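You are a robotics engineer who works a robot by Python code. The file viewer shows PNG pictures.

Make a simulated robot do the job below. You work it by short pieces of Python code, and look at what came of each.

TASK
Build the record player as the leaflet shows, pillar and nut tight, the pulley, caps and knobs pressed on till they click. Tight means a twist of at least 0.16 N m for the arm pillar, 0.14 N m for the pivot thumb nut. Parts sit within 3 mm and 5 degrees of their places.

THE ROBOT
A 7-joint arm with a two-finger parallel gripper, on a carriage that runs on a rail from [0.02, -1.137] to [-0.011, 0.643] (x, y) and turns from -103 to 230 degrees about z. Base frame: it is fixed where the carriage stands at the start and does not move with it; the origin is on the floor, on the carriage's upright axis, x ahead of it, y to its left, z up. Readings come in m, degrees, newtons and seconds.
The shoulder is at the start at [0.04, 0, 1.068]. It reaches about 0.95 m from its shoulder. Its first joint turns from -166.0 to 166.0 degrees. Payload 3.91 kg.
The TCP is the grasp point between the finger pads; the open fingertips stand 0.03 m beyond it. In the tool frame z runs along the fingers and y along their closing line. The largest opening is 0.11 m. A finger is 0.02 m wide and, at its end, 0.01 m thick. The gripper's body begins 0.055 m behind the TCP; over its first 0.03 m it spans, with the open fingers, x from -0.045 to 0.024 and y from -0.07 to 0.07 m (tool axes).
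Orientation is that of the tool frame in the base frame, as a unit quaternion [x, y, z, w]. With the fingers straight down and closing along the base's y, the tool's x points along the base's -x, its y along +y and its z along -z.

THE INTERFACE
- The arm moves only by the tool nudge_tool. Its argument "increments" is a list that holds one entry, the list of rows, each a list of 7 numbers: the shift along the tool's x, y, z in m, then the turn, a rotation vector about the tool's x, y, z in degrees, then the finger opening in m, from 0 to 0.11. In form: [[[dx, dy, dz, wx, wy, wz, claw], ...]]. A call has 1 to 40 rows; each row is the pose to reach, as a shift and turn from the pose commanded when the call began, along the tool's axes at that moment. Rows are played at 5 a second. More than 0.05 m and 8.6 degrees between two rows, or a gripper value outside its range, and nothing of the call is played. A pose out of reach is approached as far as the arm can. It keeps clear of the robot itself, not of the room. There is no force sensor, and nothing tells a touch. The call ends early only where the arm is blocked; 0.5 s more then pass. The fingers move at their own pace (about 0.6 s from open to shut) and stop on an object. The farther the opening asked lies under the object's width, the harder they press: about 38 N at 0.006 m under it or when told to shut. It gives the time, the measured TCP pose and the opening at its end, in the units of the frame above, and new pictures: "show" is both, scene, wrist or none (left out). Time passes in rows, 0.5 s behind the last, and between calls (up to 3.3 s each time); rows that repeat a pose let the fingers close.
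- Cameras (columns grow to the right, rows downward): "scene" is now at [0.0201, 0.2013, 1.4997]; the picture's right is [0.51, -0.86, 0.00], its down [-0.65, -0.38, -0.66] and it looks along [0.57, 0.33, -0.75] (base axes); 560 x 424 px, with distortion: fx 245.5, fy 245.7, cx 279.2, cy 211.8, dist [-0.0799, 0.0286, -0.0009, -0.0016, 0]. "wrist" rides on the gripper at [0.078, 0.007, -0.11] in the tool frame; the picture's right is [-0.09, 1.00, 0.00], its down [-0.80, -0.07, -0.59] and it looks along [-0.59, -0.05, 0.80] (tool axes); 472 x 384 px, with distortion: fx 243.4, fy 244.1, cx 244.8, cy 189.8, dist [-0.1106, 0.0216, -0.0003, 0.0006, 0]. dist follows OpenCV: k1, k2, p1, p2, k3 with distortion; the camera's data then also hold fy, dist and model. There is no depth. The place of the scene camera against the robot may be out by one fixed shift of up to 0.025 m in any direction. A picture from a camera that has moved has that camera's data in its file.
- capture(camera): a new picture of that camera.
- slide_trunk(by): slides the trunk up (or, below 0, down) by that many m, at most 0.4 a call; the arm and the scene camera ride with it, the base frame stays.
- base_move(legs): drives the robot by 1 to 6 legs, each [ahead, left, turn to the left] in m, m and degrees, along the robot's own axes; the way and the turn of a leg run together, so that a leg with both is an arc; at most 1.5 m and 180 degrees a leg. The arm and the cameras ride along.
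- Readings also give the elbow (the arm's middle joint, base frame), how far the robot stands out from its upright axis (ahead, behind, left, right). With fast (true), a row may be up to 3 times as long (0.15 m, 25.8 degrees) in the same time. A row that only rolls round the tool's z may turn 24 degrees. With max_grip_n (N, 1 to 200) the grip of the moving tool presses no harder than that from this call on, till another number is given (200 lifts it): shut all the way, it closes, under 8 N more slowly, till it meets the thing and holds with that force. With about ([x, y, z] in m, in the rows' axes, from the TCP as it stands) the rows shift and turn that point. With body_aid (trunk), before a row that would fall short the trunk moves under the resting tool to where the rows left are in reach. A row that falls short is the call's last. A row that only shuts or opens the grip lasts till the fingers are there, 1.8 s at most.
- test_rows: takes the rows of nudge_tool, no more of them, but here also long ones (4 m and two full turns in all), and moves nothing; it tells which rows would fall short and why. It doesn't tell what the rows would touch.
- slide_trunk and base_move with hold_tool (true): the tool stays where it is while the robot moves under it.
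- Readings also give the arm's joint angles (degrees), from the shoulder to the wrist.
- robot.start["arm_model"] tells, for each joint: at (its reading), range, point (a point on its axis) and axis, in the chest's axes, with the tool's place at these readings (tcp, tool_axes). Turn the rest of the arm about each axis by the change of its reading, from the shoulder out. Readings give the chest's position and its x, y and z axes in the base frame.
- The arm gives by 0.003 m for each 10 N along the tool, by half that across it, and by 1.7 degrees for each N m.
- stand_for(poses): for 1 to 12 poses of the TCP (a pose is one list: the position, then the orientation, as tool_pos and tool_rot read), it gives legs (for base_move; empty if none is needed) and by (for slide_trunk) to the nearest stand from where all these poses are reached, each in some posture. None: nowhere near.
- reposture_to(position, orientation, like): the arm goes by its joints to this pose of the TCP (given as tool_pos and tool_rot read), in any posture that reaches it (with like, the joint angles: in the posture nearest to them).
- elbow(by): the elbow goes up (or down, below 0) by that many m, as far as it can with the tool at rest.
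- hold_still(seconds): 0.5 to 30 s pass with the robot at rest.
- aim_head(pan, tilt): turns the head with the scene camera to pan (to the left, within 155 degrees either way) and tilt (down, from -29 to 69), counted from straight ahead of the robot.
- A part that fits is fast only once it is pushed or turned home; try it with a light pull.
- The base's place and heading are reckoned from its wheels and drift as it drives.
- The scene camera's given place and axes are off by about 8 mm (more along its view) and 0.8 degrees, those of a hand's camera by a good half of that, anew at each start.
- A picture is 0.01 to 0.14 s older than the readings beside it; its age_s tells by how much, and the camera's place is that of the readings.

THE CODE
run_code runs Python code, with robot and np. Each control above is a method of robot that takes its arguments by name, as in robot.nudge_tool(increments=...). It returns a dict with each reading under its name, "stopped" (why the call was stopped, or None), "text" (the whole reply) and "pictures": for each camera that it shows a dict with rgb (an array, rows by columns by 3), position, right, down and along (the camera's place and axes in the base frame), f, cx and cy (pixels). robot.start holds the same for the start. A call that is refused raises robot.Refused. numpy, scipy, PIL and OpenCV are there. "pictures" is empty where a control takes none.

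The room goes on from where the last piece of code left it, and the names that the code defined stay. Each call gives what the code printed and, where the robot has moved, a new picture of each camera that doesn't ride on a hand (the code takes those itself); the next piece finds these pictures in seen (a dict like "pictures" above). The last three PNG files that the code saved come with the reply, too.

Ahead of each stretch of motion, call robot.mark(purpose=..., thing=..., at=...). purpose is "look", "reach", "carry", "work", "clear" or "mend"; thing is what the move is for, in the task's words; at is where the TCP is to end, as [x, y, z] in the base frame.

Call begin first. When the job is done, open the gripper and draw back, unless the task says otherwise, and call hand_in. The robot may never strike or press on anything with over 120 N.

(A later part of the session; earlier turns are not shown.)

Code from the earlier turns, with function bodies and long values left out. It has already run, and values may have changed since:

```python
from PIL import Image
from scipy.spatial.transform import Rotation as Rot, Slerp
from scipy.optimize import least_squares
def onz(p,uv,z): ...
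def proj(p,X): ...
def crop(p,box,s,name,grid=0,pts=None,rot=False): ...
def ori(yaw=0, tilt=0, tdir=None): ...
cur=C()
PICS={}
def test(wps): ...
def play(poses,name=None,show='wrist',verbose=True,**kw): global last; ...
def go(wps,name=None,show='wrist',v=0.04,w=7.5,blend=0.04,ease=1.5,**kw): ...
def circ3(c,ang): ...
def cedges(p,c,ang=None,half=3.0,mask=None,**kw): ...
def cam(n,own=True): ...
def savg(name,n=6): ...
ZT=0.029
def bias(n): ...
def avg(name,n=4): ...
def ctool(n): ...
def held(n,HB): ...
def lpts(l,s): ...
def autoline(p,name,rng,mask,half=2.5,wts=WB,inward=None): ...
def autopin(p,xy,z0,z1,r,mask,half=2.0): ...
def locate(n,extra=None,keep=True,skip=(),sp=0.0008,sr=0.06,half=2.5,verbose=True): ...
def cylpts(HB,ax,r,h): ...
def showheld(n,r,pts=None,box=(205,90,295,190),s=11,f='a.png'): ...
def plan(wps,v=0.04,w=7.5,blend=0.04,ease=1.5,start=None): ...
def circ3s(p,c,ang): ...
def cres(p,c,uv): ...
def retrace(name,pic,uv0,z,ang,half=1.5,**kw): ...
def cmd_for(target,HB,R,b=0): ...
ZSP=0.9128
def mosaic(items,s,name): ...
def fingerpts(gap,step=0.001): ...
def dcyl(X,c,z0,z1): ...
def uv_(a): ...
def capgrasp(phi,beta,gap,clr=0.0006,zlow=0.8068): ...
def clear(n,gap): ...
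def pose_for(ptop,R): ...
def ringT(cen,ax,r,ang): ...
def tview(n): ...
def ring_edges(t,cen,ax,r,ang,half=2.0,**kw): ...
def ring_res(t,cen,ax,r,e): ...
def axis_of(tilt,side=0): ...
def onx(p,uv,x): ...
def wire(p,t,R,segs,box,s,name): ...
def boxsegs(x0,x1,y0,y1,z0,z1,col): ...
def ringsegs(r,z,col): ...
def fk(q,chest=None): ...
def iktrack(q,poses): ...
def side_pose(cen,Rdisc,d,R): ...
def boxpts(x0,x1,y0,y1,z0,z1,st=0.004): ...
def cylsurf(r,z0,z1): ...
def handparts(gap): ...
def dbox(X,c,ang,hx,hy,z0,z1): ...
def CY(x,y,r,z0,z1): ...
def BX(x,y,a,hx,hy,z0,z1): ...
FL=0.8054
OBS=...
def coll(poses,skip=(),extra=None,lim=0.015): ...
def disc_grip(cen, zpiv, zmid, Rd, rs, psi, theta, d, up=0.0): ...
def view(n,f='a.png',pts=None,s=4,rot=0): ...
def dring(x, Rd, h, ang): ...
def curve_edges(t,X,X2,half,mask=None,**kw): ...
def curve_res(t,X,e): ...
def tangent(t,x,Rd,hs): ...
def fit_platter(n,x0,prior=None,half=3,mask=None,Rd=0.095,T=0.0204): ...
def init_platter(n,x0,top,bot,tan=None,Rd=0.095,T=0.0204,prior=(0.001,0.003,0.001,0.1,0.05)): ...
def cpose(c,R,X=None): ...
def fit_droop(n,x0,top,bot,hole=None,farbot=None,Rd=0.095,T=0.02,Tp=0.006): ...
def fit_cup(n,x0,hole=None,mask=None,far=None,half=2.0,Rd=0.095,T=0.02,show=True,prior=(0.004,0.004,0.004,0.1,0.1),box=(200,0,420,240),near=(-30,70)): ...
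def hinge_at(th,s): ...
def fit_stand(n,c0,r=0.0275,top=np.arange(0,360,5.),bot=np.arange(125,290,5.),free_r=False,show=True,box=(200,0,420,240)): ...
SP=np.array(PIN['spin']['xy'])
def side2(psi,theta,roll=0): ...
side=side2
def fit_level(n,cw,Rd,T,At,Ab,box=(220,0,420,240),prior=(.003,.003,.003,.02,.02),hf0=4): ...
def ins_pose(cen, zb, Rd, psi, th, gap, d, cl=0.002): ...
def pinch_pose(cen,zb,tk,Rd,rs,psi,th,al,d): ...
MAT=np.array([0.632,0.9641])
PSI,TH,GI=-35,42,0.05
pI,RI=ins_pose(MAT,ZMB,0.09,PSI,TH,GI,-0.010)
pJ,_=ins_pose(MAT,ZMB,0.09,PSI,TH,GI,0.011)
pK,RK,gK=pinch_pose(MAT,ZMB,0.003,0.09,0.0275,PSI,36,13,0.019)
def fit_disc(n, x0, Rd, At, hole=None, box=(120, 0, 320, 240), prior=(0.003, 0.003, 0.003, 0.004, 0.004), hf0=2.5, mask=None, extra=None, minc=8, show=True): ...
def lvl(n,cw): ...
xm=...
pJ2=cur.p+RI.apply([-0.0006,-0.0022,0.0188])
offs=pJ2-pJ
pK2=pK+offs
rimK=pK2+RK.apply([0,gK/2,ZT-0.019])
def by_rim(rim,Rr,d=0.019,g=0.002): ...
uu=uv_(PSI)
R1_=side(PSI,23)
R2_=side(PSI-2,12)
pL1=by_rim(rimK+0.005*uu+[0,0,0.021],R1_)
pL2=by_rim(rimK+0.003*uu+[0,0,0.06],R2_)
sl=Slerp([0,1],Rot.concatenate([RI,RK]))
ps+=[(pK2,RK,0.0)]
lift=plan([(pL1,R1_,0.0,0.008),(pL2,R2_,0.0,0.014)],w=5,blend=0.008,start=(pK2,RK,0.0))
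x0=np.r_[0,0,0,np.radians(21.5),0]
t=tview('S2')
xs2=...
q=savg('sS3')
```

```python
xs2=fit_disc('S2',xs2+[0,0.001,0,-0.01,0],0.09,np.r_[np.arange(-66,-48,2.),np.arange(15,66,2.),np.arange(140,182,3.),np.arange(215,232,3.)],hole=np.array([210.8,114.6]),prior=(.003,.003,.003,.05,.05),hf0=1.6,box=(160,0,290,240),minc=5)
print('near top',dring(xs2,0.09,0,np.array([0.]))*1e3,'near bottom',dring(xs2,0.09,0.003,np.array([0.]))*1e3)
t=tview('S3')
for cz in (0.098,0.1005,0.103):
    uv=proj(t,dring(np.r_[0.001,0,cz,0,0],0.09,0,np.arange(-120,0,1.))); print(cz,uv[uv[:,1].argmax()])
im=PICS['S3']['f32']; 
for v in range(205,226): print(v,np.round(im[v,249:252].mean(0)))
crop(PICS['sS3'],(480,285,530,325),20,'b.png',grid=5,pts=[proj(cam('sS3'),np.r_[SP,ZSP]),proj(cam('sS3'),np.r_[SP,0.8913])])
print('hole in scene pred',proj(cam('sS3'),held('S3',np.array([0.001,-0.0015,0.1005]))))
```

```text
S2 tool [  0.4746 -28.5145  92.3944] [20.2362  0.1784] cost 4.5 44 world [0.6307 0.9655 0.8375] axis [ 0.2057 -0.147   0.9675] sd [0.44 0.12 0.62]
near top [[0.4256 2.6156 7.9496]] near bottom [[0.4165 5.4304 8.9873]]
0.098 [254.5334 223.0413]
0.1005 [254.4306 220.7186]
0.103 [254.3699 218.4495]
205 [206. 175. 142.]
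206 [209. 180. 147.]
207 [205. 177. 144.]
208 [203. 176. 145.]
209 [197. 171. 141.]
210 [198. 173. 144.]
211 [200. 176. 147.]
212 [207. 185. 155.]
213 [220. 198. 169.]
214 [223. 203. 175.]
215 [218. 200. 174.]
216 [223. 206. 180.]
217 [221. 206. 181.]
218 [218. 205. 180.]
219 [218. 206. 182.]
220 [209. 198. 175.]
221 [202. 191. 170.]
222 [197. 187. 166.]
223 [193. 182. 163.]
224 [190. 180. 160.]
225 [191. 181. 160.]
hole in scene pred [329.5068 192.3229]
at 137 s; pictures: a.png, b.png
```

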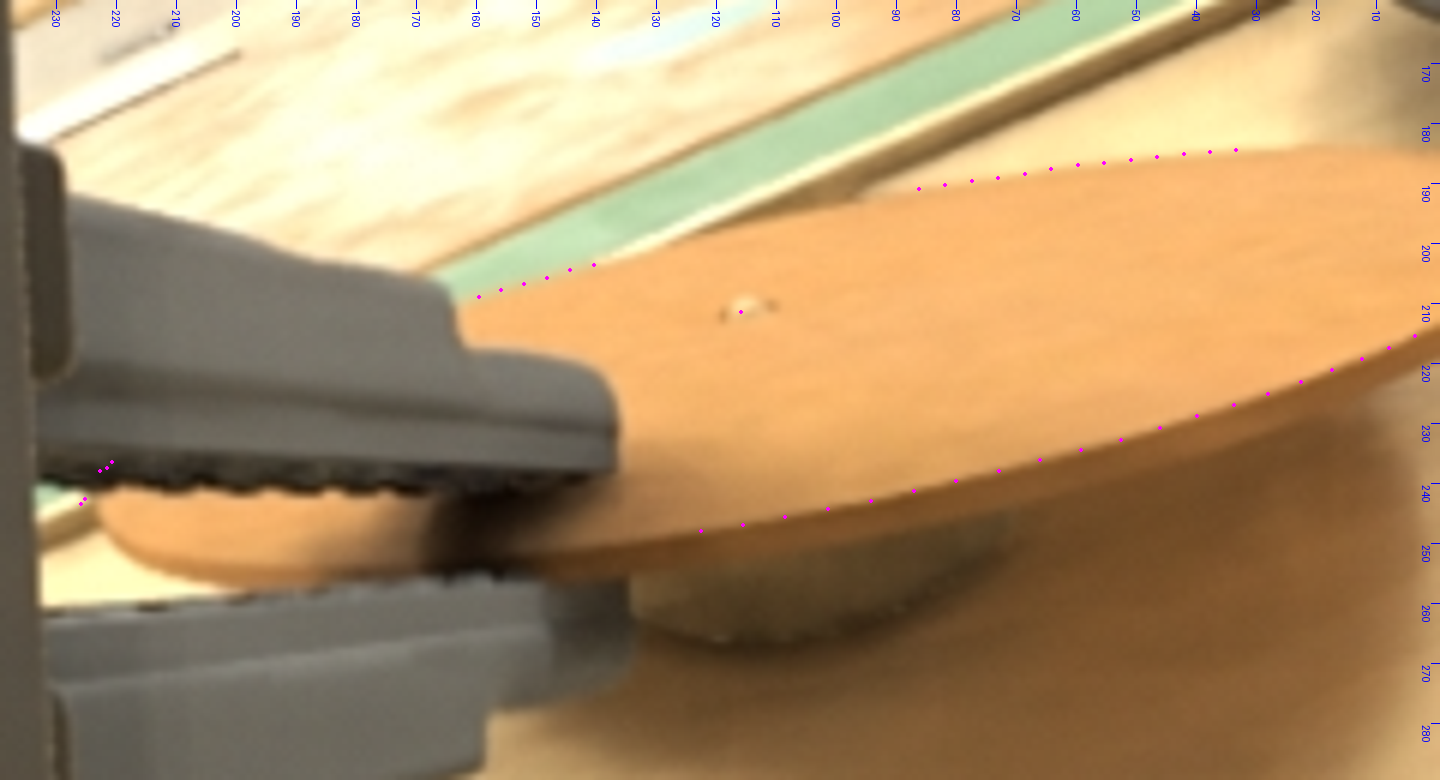

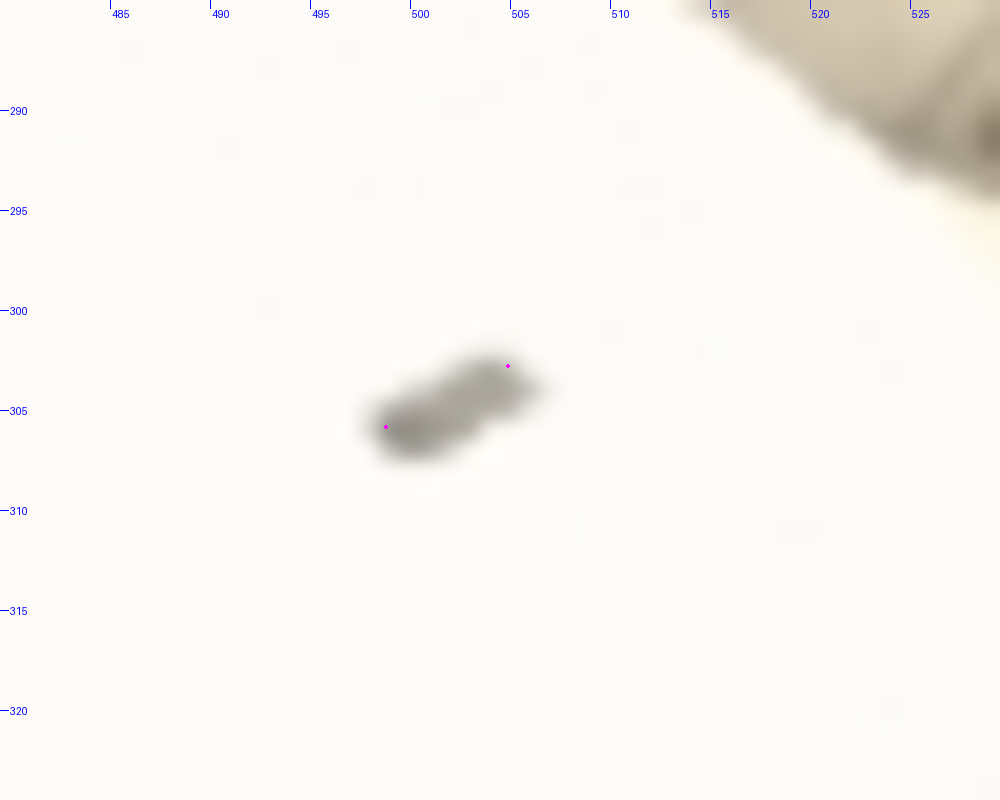

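```python
HBm=np.array([0.0009,0.0013,0.1003]); Rm=side(-75,3.5)
pS=cmd_for(np.r_[SP,ZSP+0.009],HBm,Rm); print(pS)
wps=[((0.53,0.93,0.955),side(-42,7),0.0),((0.485,0.70,0.96),side(-62,4),0.0),(pS+[0,0,0.022],Rm,0.0,0.04),(pS,Rm,0.0,0.01)]
ps=plan(wps,v=0.045,w=7,blend=0.05,ease=2)
ang=np.arange(0,360,5.); MH=np.vstack([dring(np.r_[HBm,0,0],r_,0,ang) for r_ in (0.09,0.06,0.03,0.01)])
OBS['mat']=CY(MAT[0],MAT[1],0.028,0.8,0.838); OBS['purple']=CY(0.62,0.88,0.011,0.8,0.822)
print(len(ps),coll(ps,extra=MH,lim=0.03)); test(wps)
robot.mark(purpose='carry',thing='cork mat',at=list(pS))
play(ps,'S4'); avg('S4'); savg('sS4',8); view('S4','a.png',s=3,rot=-90); crop(PICS['sS4'],(440,250,560,370),8,'b.png',grid=10)
```

```text
[0.4581 0.52   0.9292]
16 {'held-spindle': 10.6, 'fing-platter': 23.1, 'held-platter': 25.0}
every row is in reach
S4 t 140.0 pos [0.457  0.5207 0.9292] err mm [-1.1  0.7 -0. ] rot err [-0.06 -0.05 -0.29] gap 0.0016 J [-68.3, 80.4, -62.8, 125.5, -43.2, 29.7, 56.4] chest z 1.0678
at 140 s; pictures: scene, a.png, b.png
```

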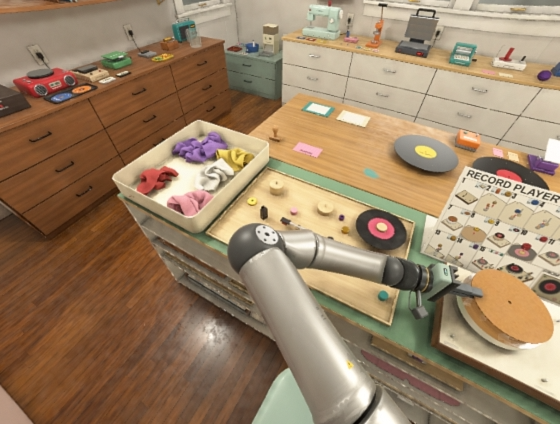

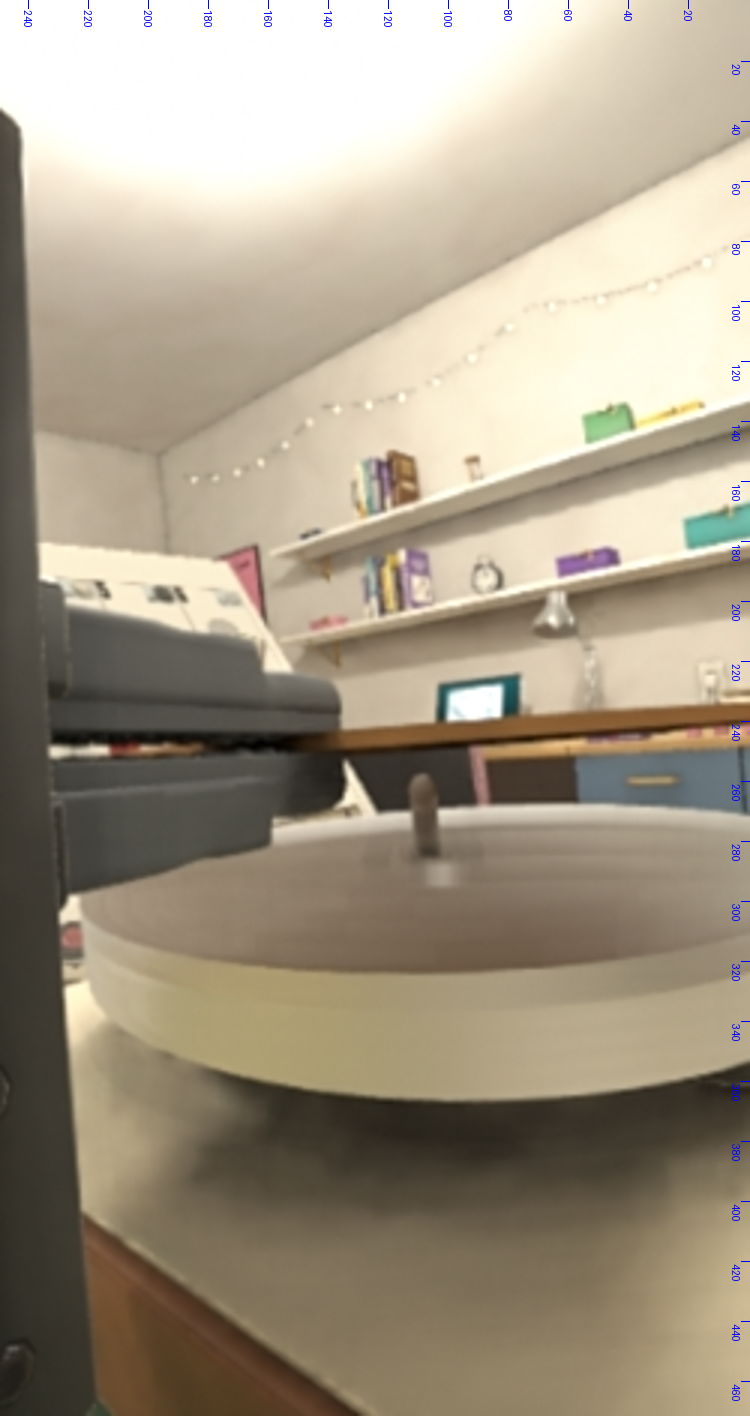

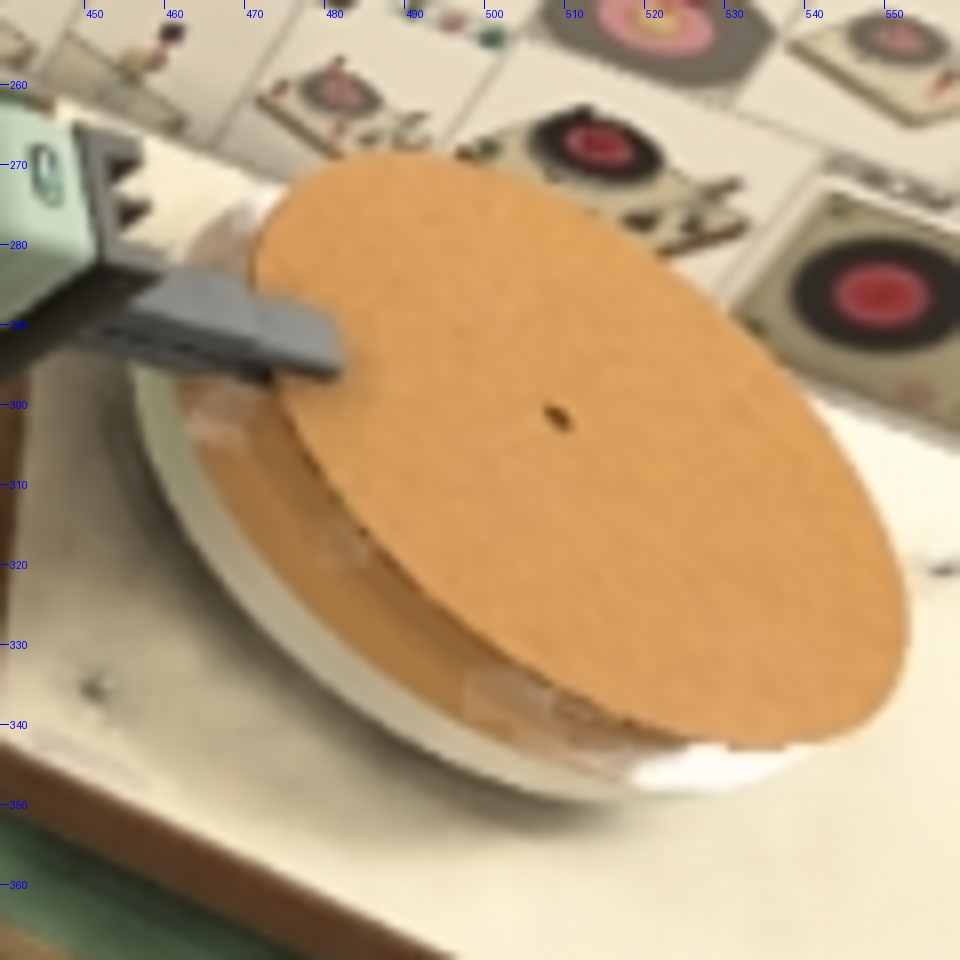

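```python
xl=fit_level('S4',np.r_[SP,0.8813],0.095,0.02,np.r_[np.arange(-40,62,2.),np.arange(135,200,3.)],np.arange(-35,58,2.),box=(230,0,380,240),prior=(.003,.003,.003,.004,.004))
tt,R=ctool('S4'); dw=tt+R.apply(xl[:3])-np.r_[SP,0.8813]; print('frame offset',dw*1e3)
hw=held('S4',HBm)-dw; print('hole by wrist',hw,(hw[:2]-SP)*1e3)
t=tview('S4'); print('spindle tip pred',proj(t,dring(xl,0,-0.0315,np.array([0.]))),'hole pred',proj(t,HBm))
def cen_dark(p,c,r=4,ch=None):
    im=p['f32'].sum(2); u0,v0=int(round(c[0])),int(round(c[1])); W=im[v0-r:v0+r+1,u0-r:u0+r+1]; bg=np.median(np.r_[W[0],W[-1],W[:,0],W[:,-1]]); w=np.clip(bg-W-0.04*bg,0,None)
    vv,uu_=np.mgrid[v0-r:v0+r+1,u0-r:u0+r+1]; return np.array([(w*uu_).sum(),(w*vv).sum()])/w.sum()
cs=cen_dark(PICS['sS3'],(502,305),7); ch=cen_dark(PICS['sS4'],(509,301.5),4); print(cs,ch)
off_px=cs-proj(cam('sS3'),np.r_[SP,0.9015]); print('scene offset px',off_px, cam('sS3')['position'],cam('sS4')['position'])
hs=onz(cam('sS4'),ch-off_px,hw[2]+0.0015); print('hole by scene',hs,(hs[:2]-SP)*1e3)
# outlines
def sc_circle(n,c,ang,ax=None,half=2):
    p=cam(n); c=np.array(c,float); a=np.array([0,0,1.]) if ax is None else ax; e1=np.cross([0,1,0],a); e1/=np.linalg.norm(e1); e2=np.cross(a,e1)
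    ring=lambda x,A:np.r_[x[:2],c[2]]+x[2]*(np.cos(np.radians(A))[:,None]*e1+np.sin(np.radians(A))[:,None]*e2)
    x=c[[0,1,3]]
    for it in range(3):
        e=curve_edges(p,ring(x,ang),ring(x,ang+.2),half if it==0 else 1.2,None,minc=10)
        s=least_squares(lambda x:np.r_[curve_res(p,ring(x,np.arange(0,361,.5)),e)/0.2,(x[2]-c[3])/0.0005],x,x_scale=1e-3,loss='cauchy'); x=s.x
    print(n,x,len(e),round(s.cost,1)); return x,e
a1,e1_=sc_circle('sS3',[SP[0],SP[1],0.8913,0.095],np.arange(0,360,3.)); a2,e2_=sc_circle('sS4',[hs[0],hs[1],hw[2]+0.0028,0.09],np.r_[np.arange(0,90,3.),np.arange(125,360,3.)],ax=Rm.apply([0,-1,0]))
print('outline diff',(a2[:2]-a1[:2])*1e3)
```

```text
S4 tool [ -0.0197  40.593  103.165 ] [3.591  0.0012] cost 5.2 64 41 world [0.482  0.4242 0.8815] axis [-0.0003  0.0015  1.    ] sd [0.25 0.09 0.21]
frame offset [-1.0269  1.049   0.1652]
hole by wrist [0.4821 0.4233 0.9207] [-1.0018  0.2123]
spindle tip pred [258.3146 108.9803] hole pred [248.6669 109.0066]
[501.9616 305.0327] [509.2947 301.7632]
scene offset px [0.3031 0.6046] [0.0213 0.8169 1.4923] [0.0214 0.8168 1.4923]
hole by scene [0.4855 0.4201 0.9222] [ 2.4374 -3.072 ]
sS3 [0.4829 0.4213 0.0958] 95 24.3
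sS4 [0.483  0.4202 0.0902] 105 53.6
outline diff [ 0.1147 -1.0177]
at 140 s; pictures: a.png
```

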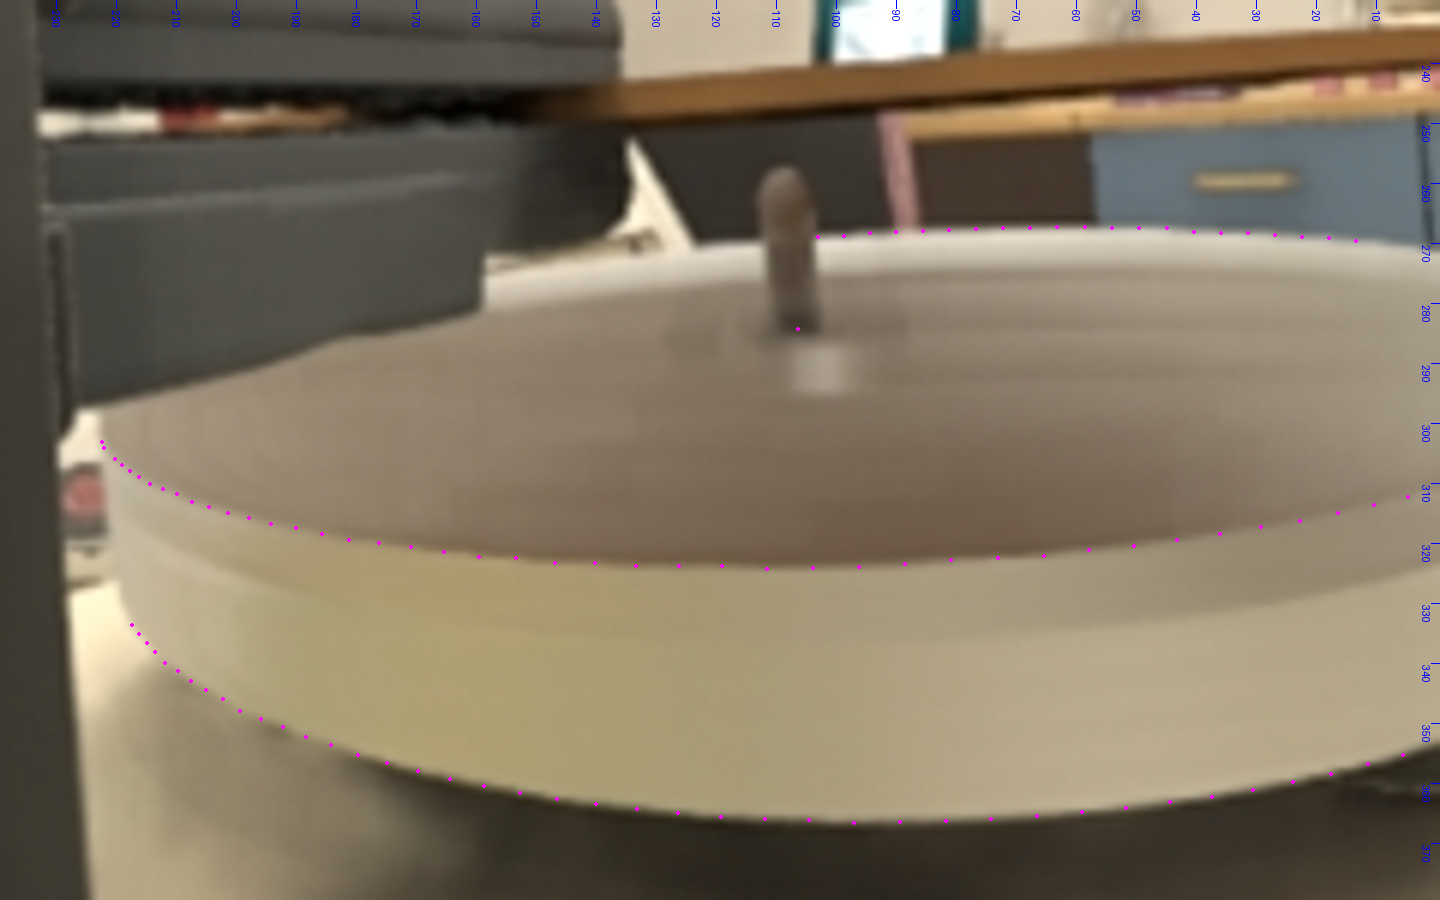

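```python
pa_=cur.p.copy()
robot.mark(purpose='carry',thing='cork mat',at=list(pa_+[0.0007,0,-0.0195]))
go([(pa_+[0.0007,0,-0.005],Rm,0.0,0.005),(pa_+[0.0007,0,-0.0195],Rm,0.0,0.004)],'S5',blend=0.002); avg('S5')
xl=fit_level('S5',np.r_[SP,0.8813],0.095,0.02,np.r_[np.arange(20,62,2.),np.arange(-40,-15,2.)],np.arange(-35,58,2.),box=(200,0,360,240),prior=(.002,.002,.002,.004,.004))
print('platter top under fingertip',dring(xl,0.072,-0.01,np.array([0.]))*1e3,'finger bottom at',0.8+10.8)
```

```text
S5 t 141.7 pos [0.4576 0.5223 0.9099] err mm [-1.2  2.3  0.2] rot err [-0.21 -0.16 -0.05] gap 0.0016 J [-67.7, 82.9, -60.9, 124.2, -42.1, 29.7, 58.0] chest z 1.0678
S5 tool [  1.1155  21.3475 102.1369] [ 3.3476 -0.1059] cost 3.1 14 41 world [0.4821 0.4235 0.8813] axis [0.0006 0.0013 1.    ] sd [0.42 0.4  0.43]
platter top under fingertip [[ 1.1009 15.5689 29.6758]] finger bottom at 11.600000000000001
at 142 s; pictures: scene, a.png
```

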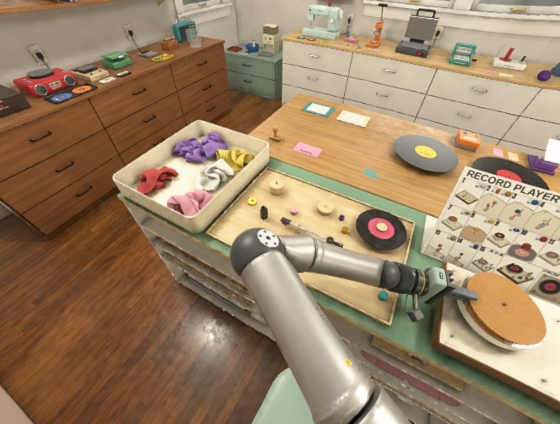

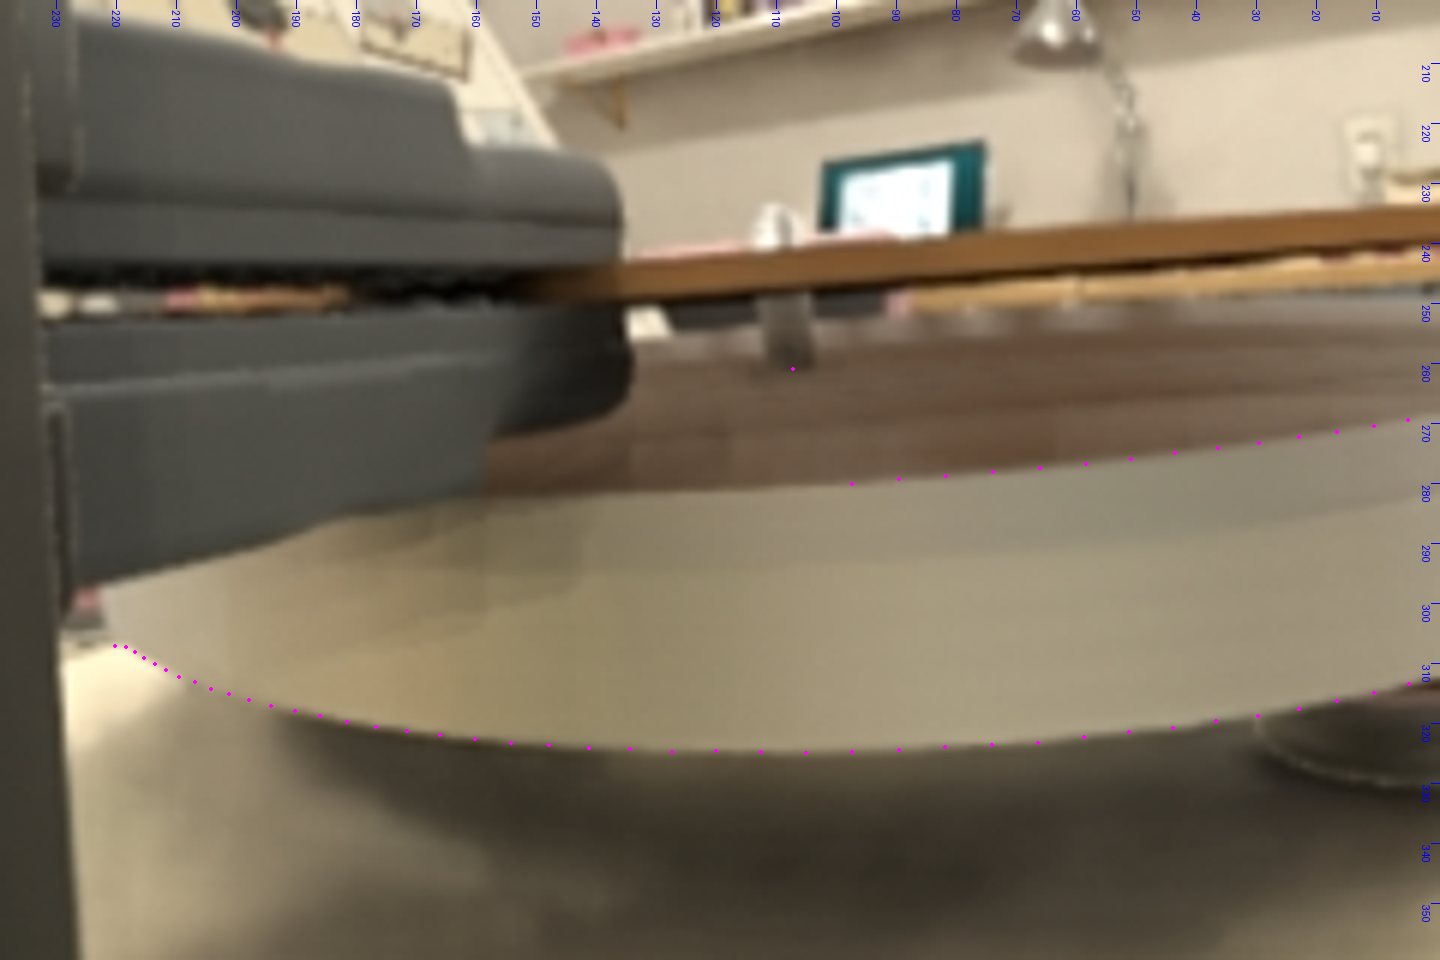

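```python
n='Q6'; p=cam(n)
AD=np.array([0.5282,1.2194])
def ovl(n,curves,box,s=10,f='a.png',rot=0):
    p=cam(n); crop(p,box,s,f,grid=10,pts=np.vstack([proj(p,c_).reshape(-1,2) for c_ in curves]))
    if rot: Image.open(f).rotate(rot,expand=True).save(f)
A_=np.arange(0,360,12.)
ovl('Q6',[circ3([*AD,FL,0.018],A_),circ3([*AD,FL+0.005,0.018],A_),circ3([*AD,FL+0.008,0.015],A_)],(405,165,472,230),12,'a.png',-90)
ovl('Q7',[circ3([*AD,FL,0.018],A_),circ3([*AD,FL+0.005,0.018],A_),circ3([*AD,FL+0.008,0.015],A_)],(360,170,427,235),12,'b.png',-90)
for yaw,tl in [(50,10),(50,12),(60,11),(70,11),(40,11)]:
    Ra=ori(yaw,tl,yaw); tip=np.r_[AD,FL+0.002]; pg=tip-Ra.apply([0,0,ZT]); w=pg-Ra.apply([0,0,0.205])
    print(yaw,tl,'wrist dist',np.linalg.norm(w-[0.029,0.628,1.068]).round(4),coll([(pg,Ra,0.048),(pg+[0,0,0.03],Ra,0.048)],skip=('adapter','floor','table'),lim=0.025))
```

```text
50 10 wrist dist 0.7339 {'lump-basket': 11.6, 'body-basket': 13.2, 'fing-rimL': 18.9}
50 12 wrist dist 0.726 {'lump-basket': 14.1, 'body-basket': 15.5, 'fing-rimL': 19.1}
60 11 wrist dist 0.7307 {'lump-basket': 15.6, 'body-basket': 21.2, 'fing-rimL': 22.9}
70 11 wrist dist 0.7328 {'lump-basket': 19.7}
40 11 wrist dist 0.7306 {'body-basket': 8.9, 'lump-basket': 11.5, 'fing-rimL': 15.9}
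at 142 s; pictures: a.png, b.png
```

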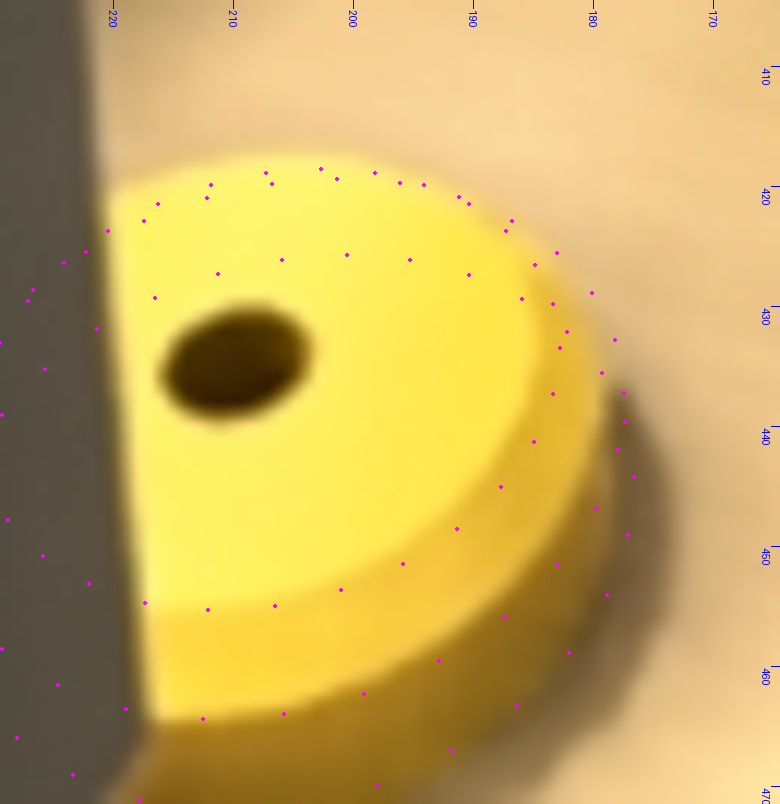

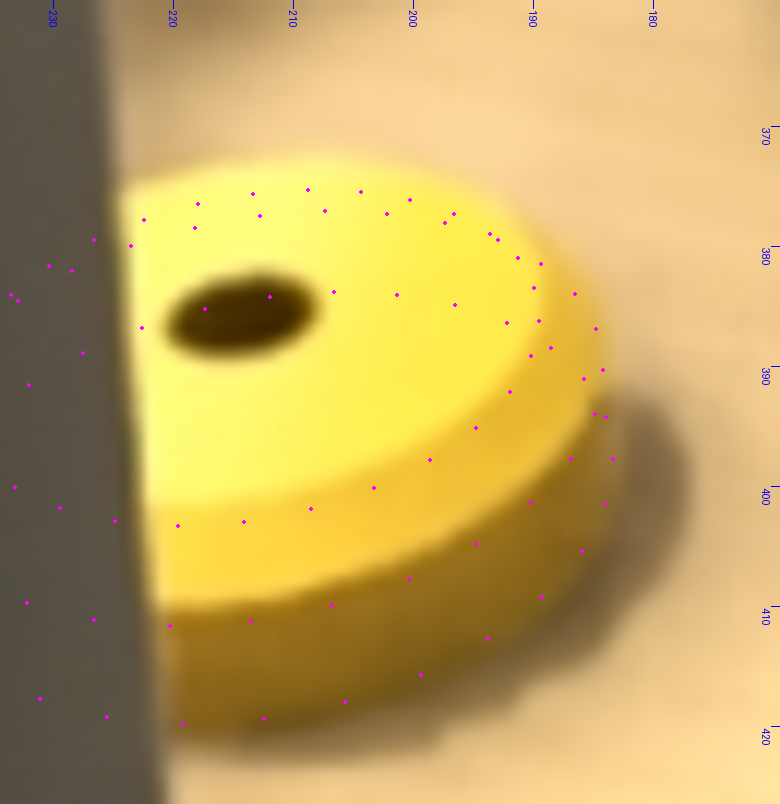

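```python
OBS['platter']=CY(SP[0],SP[1],0.095,0.8713,0.8943)
Ra=ori(60,10,55); tipA=np.r_[AD,FL+0.0025]; pgA=tipA-Ra.apply([0,0,ZT])
p0_=cur.p.copy(); w1=p0_+Rm.apply([0,0,-0.05])+[0,0,0.001]
ps=[(p0_+[0,0.0008,0.0005],Rm,0.007),(p0_+[0,0.0008,0.0005],Rm,0.007)]
wps=[(w1,Rm,0.007,0.014),((0.46,0.74,0.97),side(-50,38),0.05),((0.50,1.10,0.96),ori(45,18,30),0.05),(pgA+Ra.apply([0,0,-0.075]),Ra,0.05,0.04),(pgA+Ra.apply([0,0,-0.02]),Ra,0.05,0.02)]
ps+=plan(wps,v=0.046,w=8,blend=0.03,start=ps[-1]); print(len(ps),[round(q[2],3) for q in ps[:10]])
print(coll(ps[3:],skip=('table',),lim=0.02)); test(wps); print(iktrack(last['joint angles'],ps)[::4].round(0))
```

```text
26 [0.007, 0.007, 0.007, 0.007, 0.007, 0.007, 0.05, 0.05, 0.05, 0.05]
{'fing-platter': 1.5, 'fing-adapter': 14.6, 'lump-basket': 17.9}
every row is in reach
[[-68.  83. -61. 124. -42.  29.  58.]
 [-71.  80. -59. 124. -41.  34.  56.]
 [-80.  59. -59. 128. -43.  31.  45.]
 [-78.  35. -47. 120. -36.  34.  27.]
 [-62.  35. -22.  98. -13.  38.  10.]
 [-51.  52.  -4.  67.   1.  48.  -5.]
 [-50.  73.  -0.  35.   1.  62. -11.]]
at 142 s; pictures: scene
```

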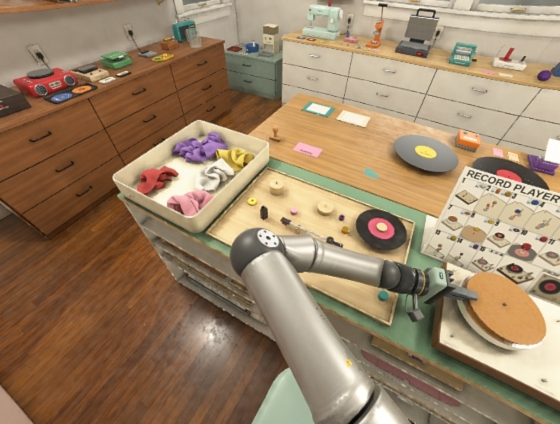

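```python
ps=[(p0_+[0,0.0008,0.0005],Rm,0.007),(p0_+[0,0.0008,0.0005],Rm,0.007)]
ps+=plan(wps,v=0.046,w=8,blend=0.02,start=ps[-1])
print([(np.round(Rm.inv().apply(q[0]-p0_)*1e3),q[2]) for q in ps[:8]])
robot.mark(purpose='clear',thing='cork mat',at=list(ps[5][0]))
robot.mark(purpose='reach',thing='yellow adapter',at=list(ps[-1][0]))
play(ps,'T1'); avg('T1'); savg('sT1'); view('T1','a.png',s=3); crop(PICS['sT1'],(440,250,560,370),8,'b.png',grid=10)
```

```text
[(array([-0., -0., -1.]), 0.007), (array([-0., -0., -1.]), 0.007), (array([-0., -1., -5.]), 0.007), (array([ -0.,  -1., -18.]), 0.007), (array([ -0.,  -1., -32.]), 0.007), (array([ -1.,  -2., -46.]), 0.007), (array([ -8.,  -7., -72.]), 0.05), (array([ -19.,  -16., -103.]), 0.05)]
T1 t 147.5 pos [0.5229 1.2124 0.8552] err mm [-0.4 -0.  -1. ] rot err [0.15 0.21 0.15] gap 0.0494 J [-49.5, 74.3, 1.4, 33.9, -0.2, 61.8, -10.7] chest z 1.0678
at 148 s; pictures: scene, a.png, b.png
```

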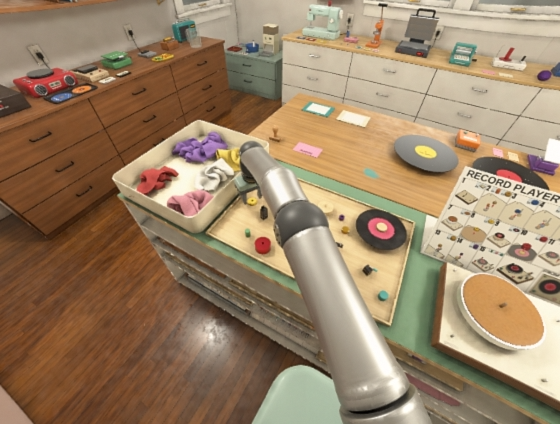

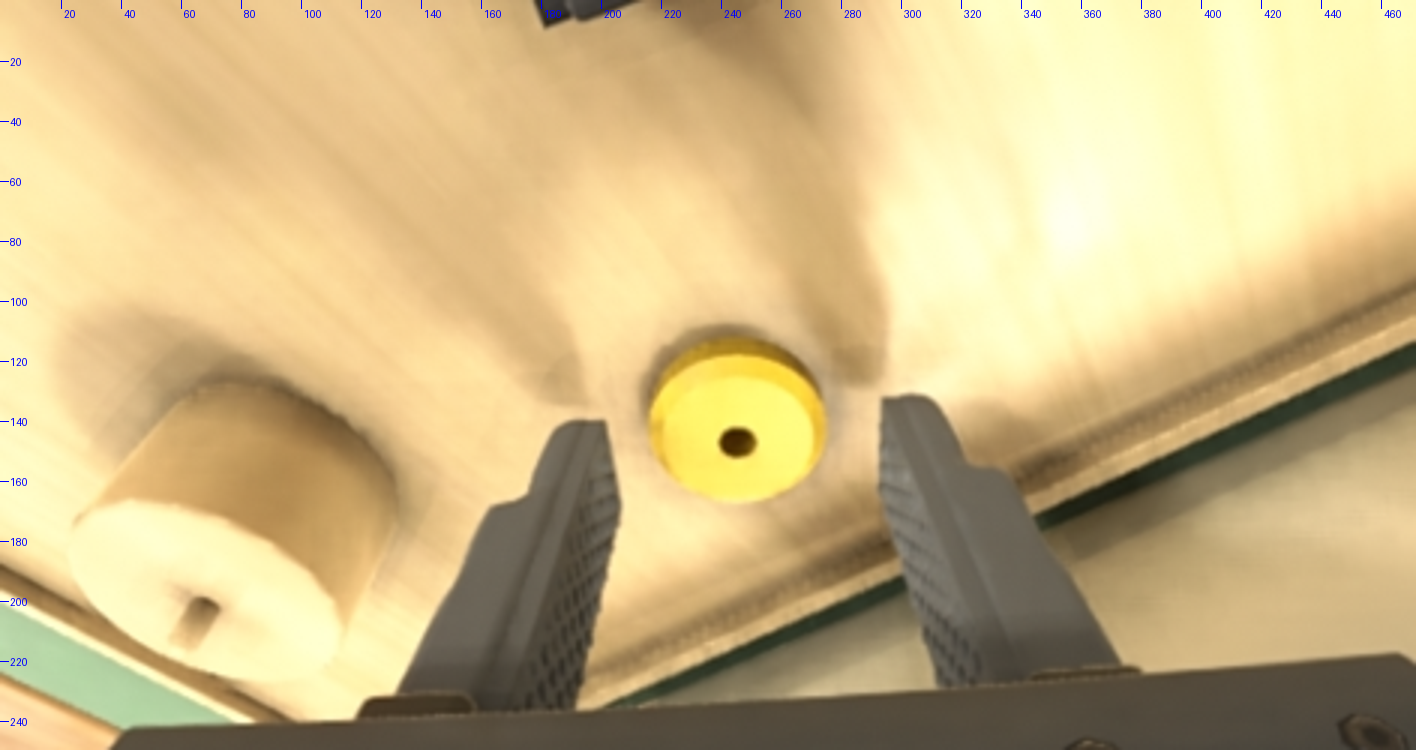

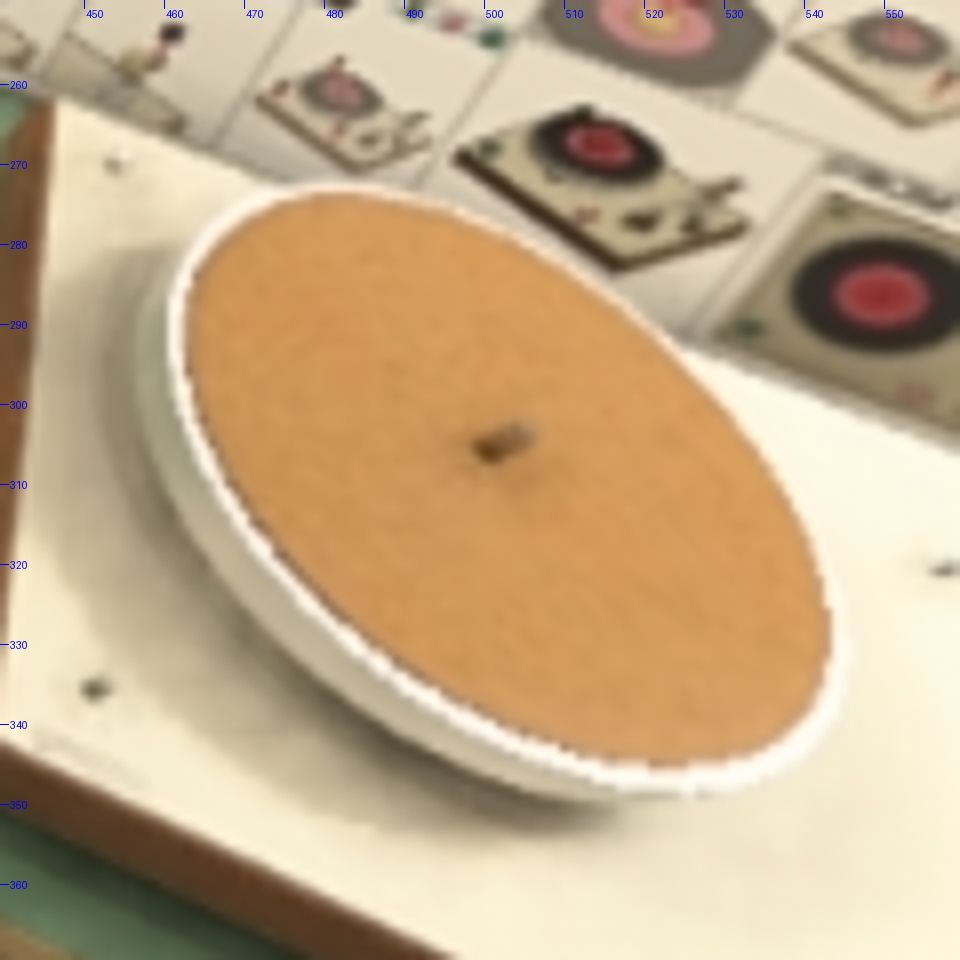

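```python
def cyl_fit(n,c0,rings,half=2.5,zfree=False,show=True,box=None,s_=12,minc=8):
    # rings: (dz,r,angles) about one upright axis; fits x,y (and z)
    p=cam(n); x=np.array(c0,float)
    for it in range(3):
        E=[cedges(p,[x[0],x[1],x[2]+dz,r],A,half if it==0 else 1.3,minc=minc) for dz,r,A in rings]
        f=lambda y:np.concatenate([cres(p,[y[0],y[1],y[2]+dz,r],e)/0.25 for (dz,r,A),e in zip(rings,E) if len(e)]+[[(y[2]-c0[2])/(0.003 if zfree else 1e-6)]])
        s=least_squares(f,x,x_scale=1e-3,loss='cauchy'); x=s.x
    print(n,'fit',x,'n',[len(e) for e in E],'cost',round(s.cost,1),'res',[round(float(cres(p,[x[0],x[1],x[2]+dz,r],e).mean()),2) for (dz,r,A),e in zip(rings,E) if len(e)])
    if show:
        c=proj(p,x); box=box or (int(c[0])-42,int(c[1])-35,int(c[0])+42,int(c[1])+45)
        crop(p,box,s_,'a.png',grid=10,pts=np.vstack(E))
    return x
ring_ad=[(0.009,0.0036,np.arange(0,360,20.)),(0.006,0.018,np.arange(150,330,8.)),(0.009,0.0155,np.r_[np.arange(0,120,8.),np.arange(190,290,8.)])]
xa=cyl_fit('T1',np.r_[AD,FL],ring_ad); xa2=cyl_fit('T1',xa,ring_ad,zfree=True,show=False)
tt,R=ctool('T1'); print('tool',tt,'tip',tt+R.apply([0,0,ZT]),'reading',PICS['T1']['tp'])
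```

```text
T1 fit [0.5295 1.2198 0.8054] n [18, 23, 25] cost 51.4 res [-0.26, -0.84, -0.44]
T1 fit [0.5279 1.2173 0.8098] n [18, 23, 27] cost 24.9 res [-0.07, 0.0, 0.16]
tool [0.5225 1.2121 0.8535] tip [0.5254 1.2163 0.825 ] reading [0.5229 1.2124 0.8552]
at 148 s; pictures: a.png
```

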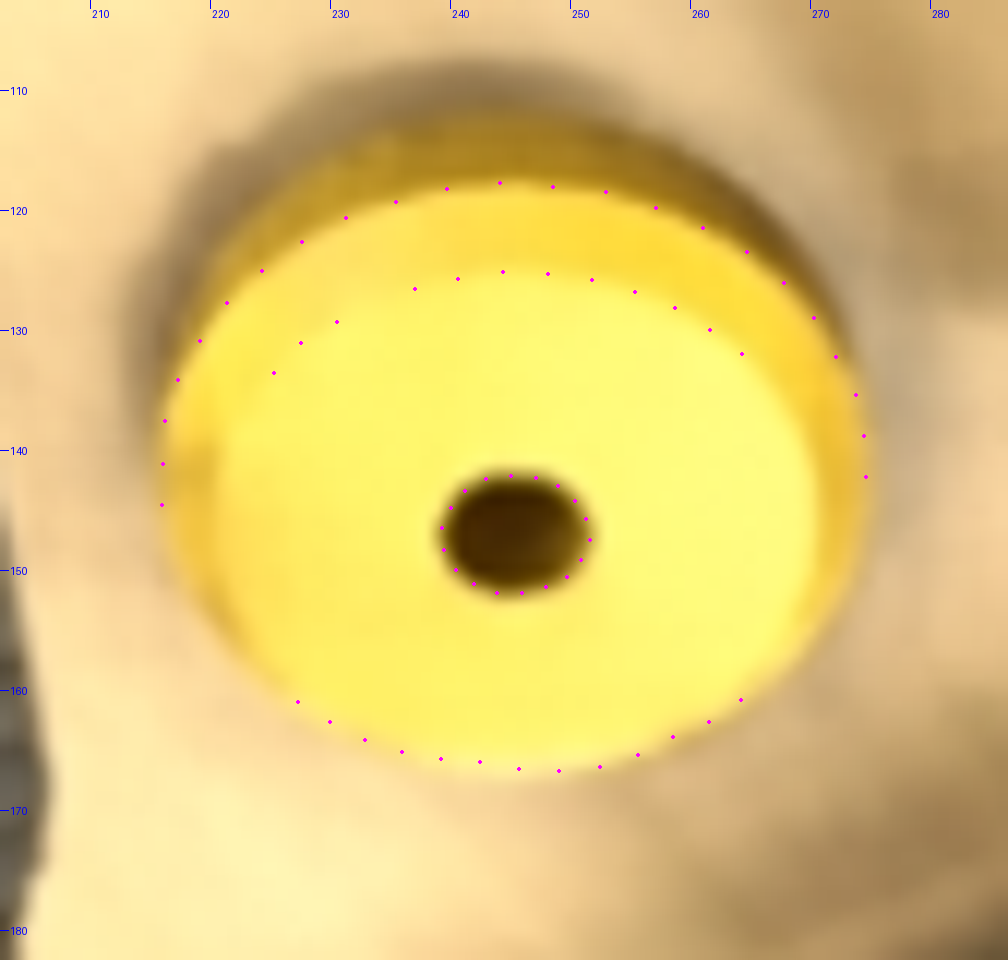

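```python
tip_now=tt+R.apply([0,0,ZT]); tip_t=np.r_[xa[:2],FL+0.0026]+0.0015*uv_(58)
pg=cur.p+(tip_t-tip_now); print(pg); test([(pg,Ra,0.05)])
robot.mark(purpose='reach',thing='yellow adapter',at=list(pg))
ps=plan([(pg,Ra,0.05)],v=0.007)+[(pg,Ra,0.05),(pg,Ra,0.0)]
play(ps,'T2'); avg('T2')
print('tip',ctool('T2')[0]+Ra.apply([0,0,ZT]))
ring_ad=[(0.009,0.0037,np.arange(0,360,20.)),(0.006,0.0185,np.arange(180,300,8.)),(0.009,0.0158,np.r_[np.arange(20,100,8.),np.arange(190,290,8.)])]
xb=cyl_fit('T2',xa,ring_ad)
```

```text
[0.5282 1.2172 0.8392]
every row is in reach
T2 t 149.3 pos [0.5289 1.2166 0.8394] err mm [ 0.7 -0.6  0.2] rot err [0.21 0.11 0.15] gap 0.0357 J [-49.5, 78.9, 1.4, 27.1, -0.2, 64.0, -10.8] chest z 1.0678
tip [0.5312 1.2213 0.8094]
T2 fit [0.5305 1.2203 0.8054] n [18, 15, 21] cost 26.4 res [-0.28, -0.2, 0.14]
at 149 s; pictures: scene, a.png
```

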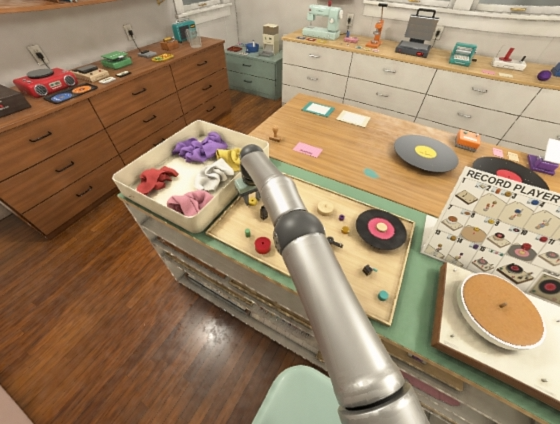

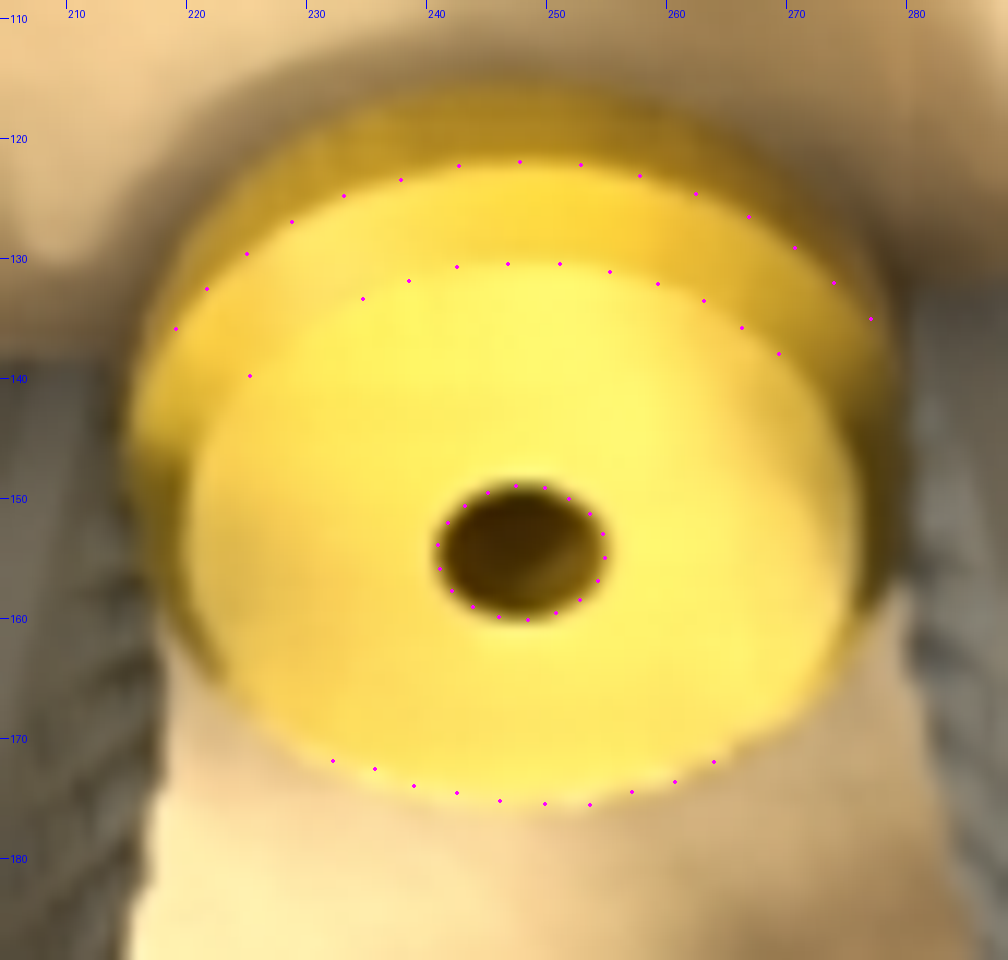

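```python
tt,R=ctool('T2'); HB=R.inv().apply(xb-tt); AXa=R.inv().apply([0,0,1.]); print(HB*1e3,AXa)
Rp=Rot.from_euler('z',-75,degrees=True)*Ra
pS=cmd_for(np.r_[SP,ZSP+0.024],HB,Rp)
wps=[(cur.p+[-0.006,-0.008,0.05],Ra,0.0,0.02),((0.50,1.10,0.965),Rot.from_euler('z',-12,degrees=True)*Ra,0.0),(pS+[0,0.04,0.025],Rp,0.0),(pS,Rp,0.0,0.02)]
ps=plan(wps,v=0.047,w=8,blend=0.04); print(len(ps),coll(ps[1:],skip=('adapter','floor','table'),extra=cylpts(HB,AXa,0.0185,0.009),lim=0.02)); test(wps)
robot.mark(purpose='carry',thing='yellow adapter',at=list(pS))
play(ps,'T3'); avg('T3'); view('T3','a.png',s=3)
```

```text
[ 1.9868  0.0457 32.6882] [-0.1749 -0.0128 -0.9845]
23 {}
every row is in reach
T3 t 154.3 pos [0.4798 0.4248 0.9689] err mm [ 0.2  0.3 -0.4] rot err [-0.06 -0.09  0.35] gap 0.0357 J [4.5, 24.4, -23.8, 113.3, 18.7, 35.4, -25.5] chest z 1.0677
at 154 s; pictures: scene, a.png
```

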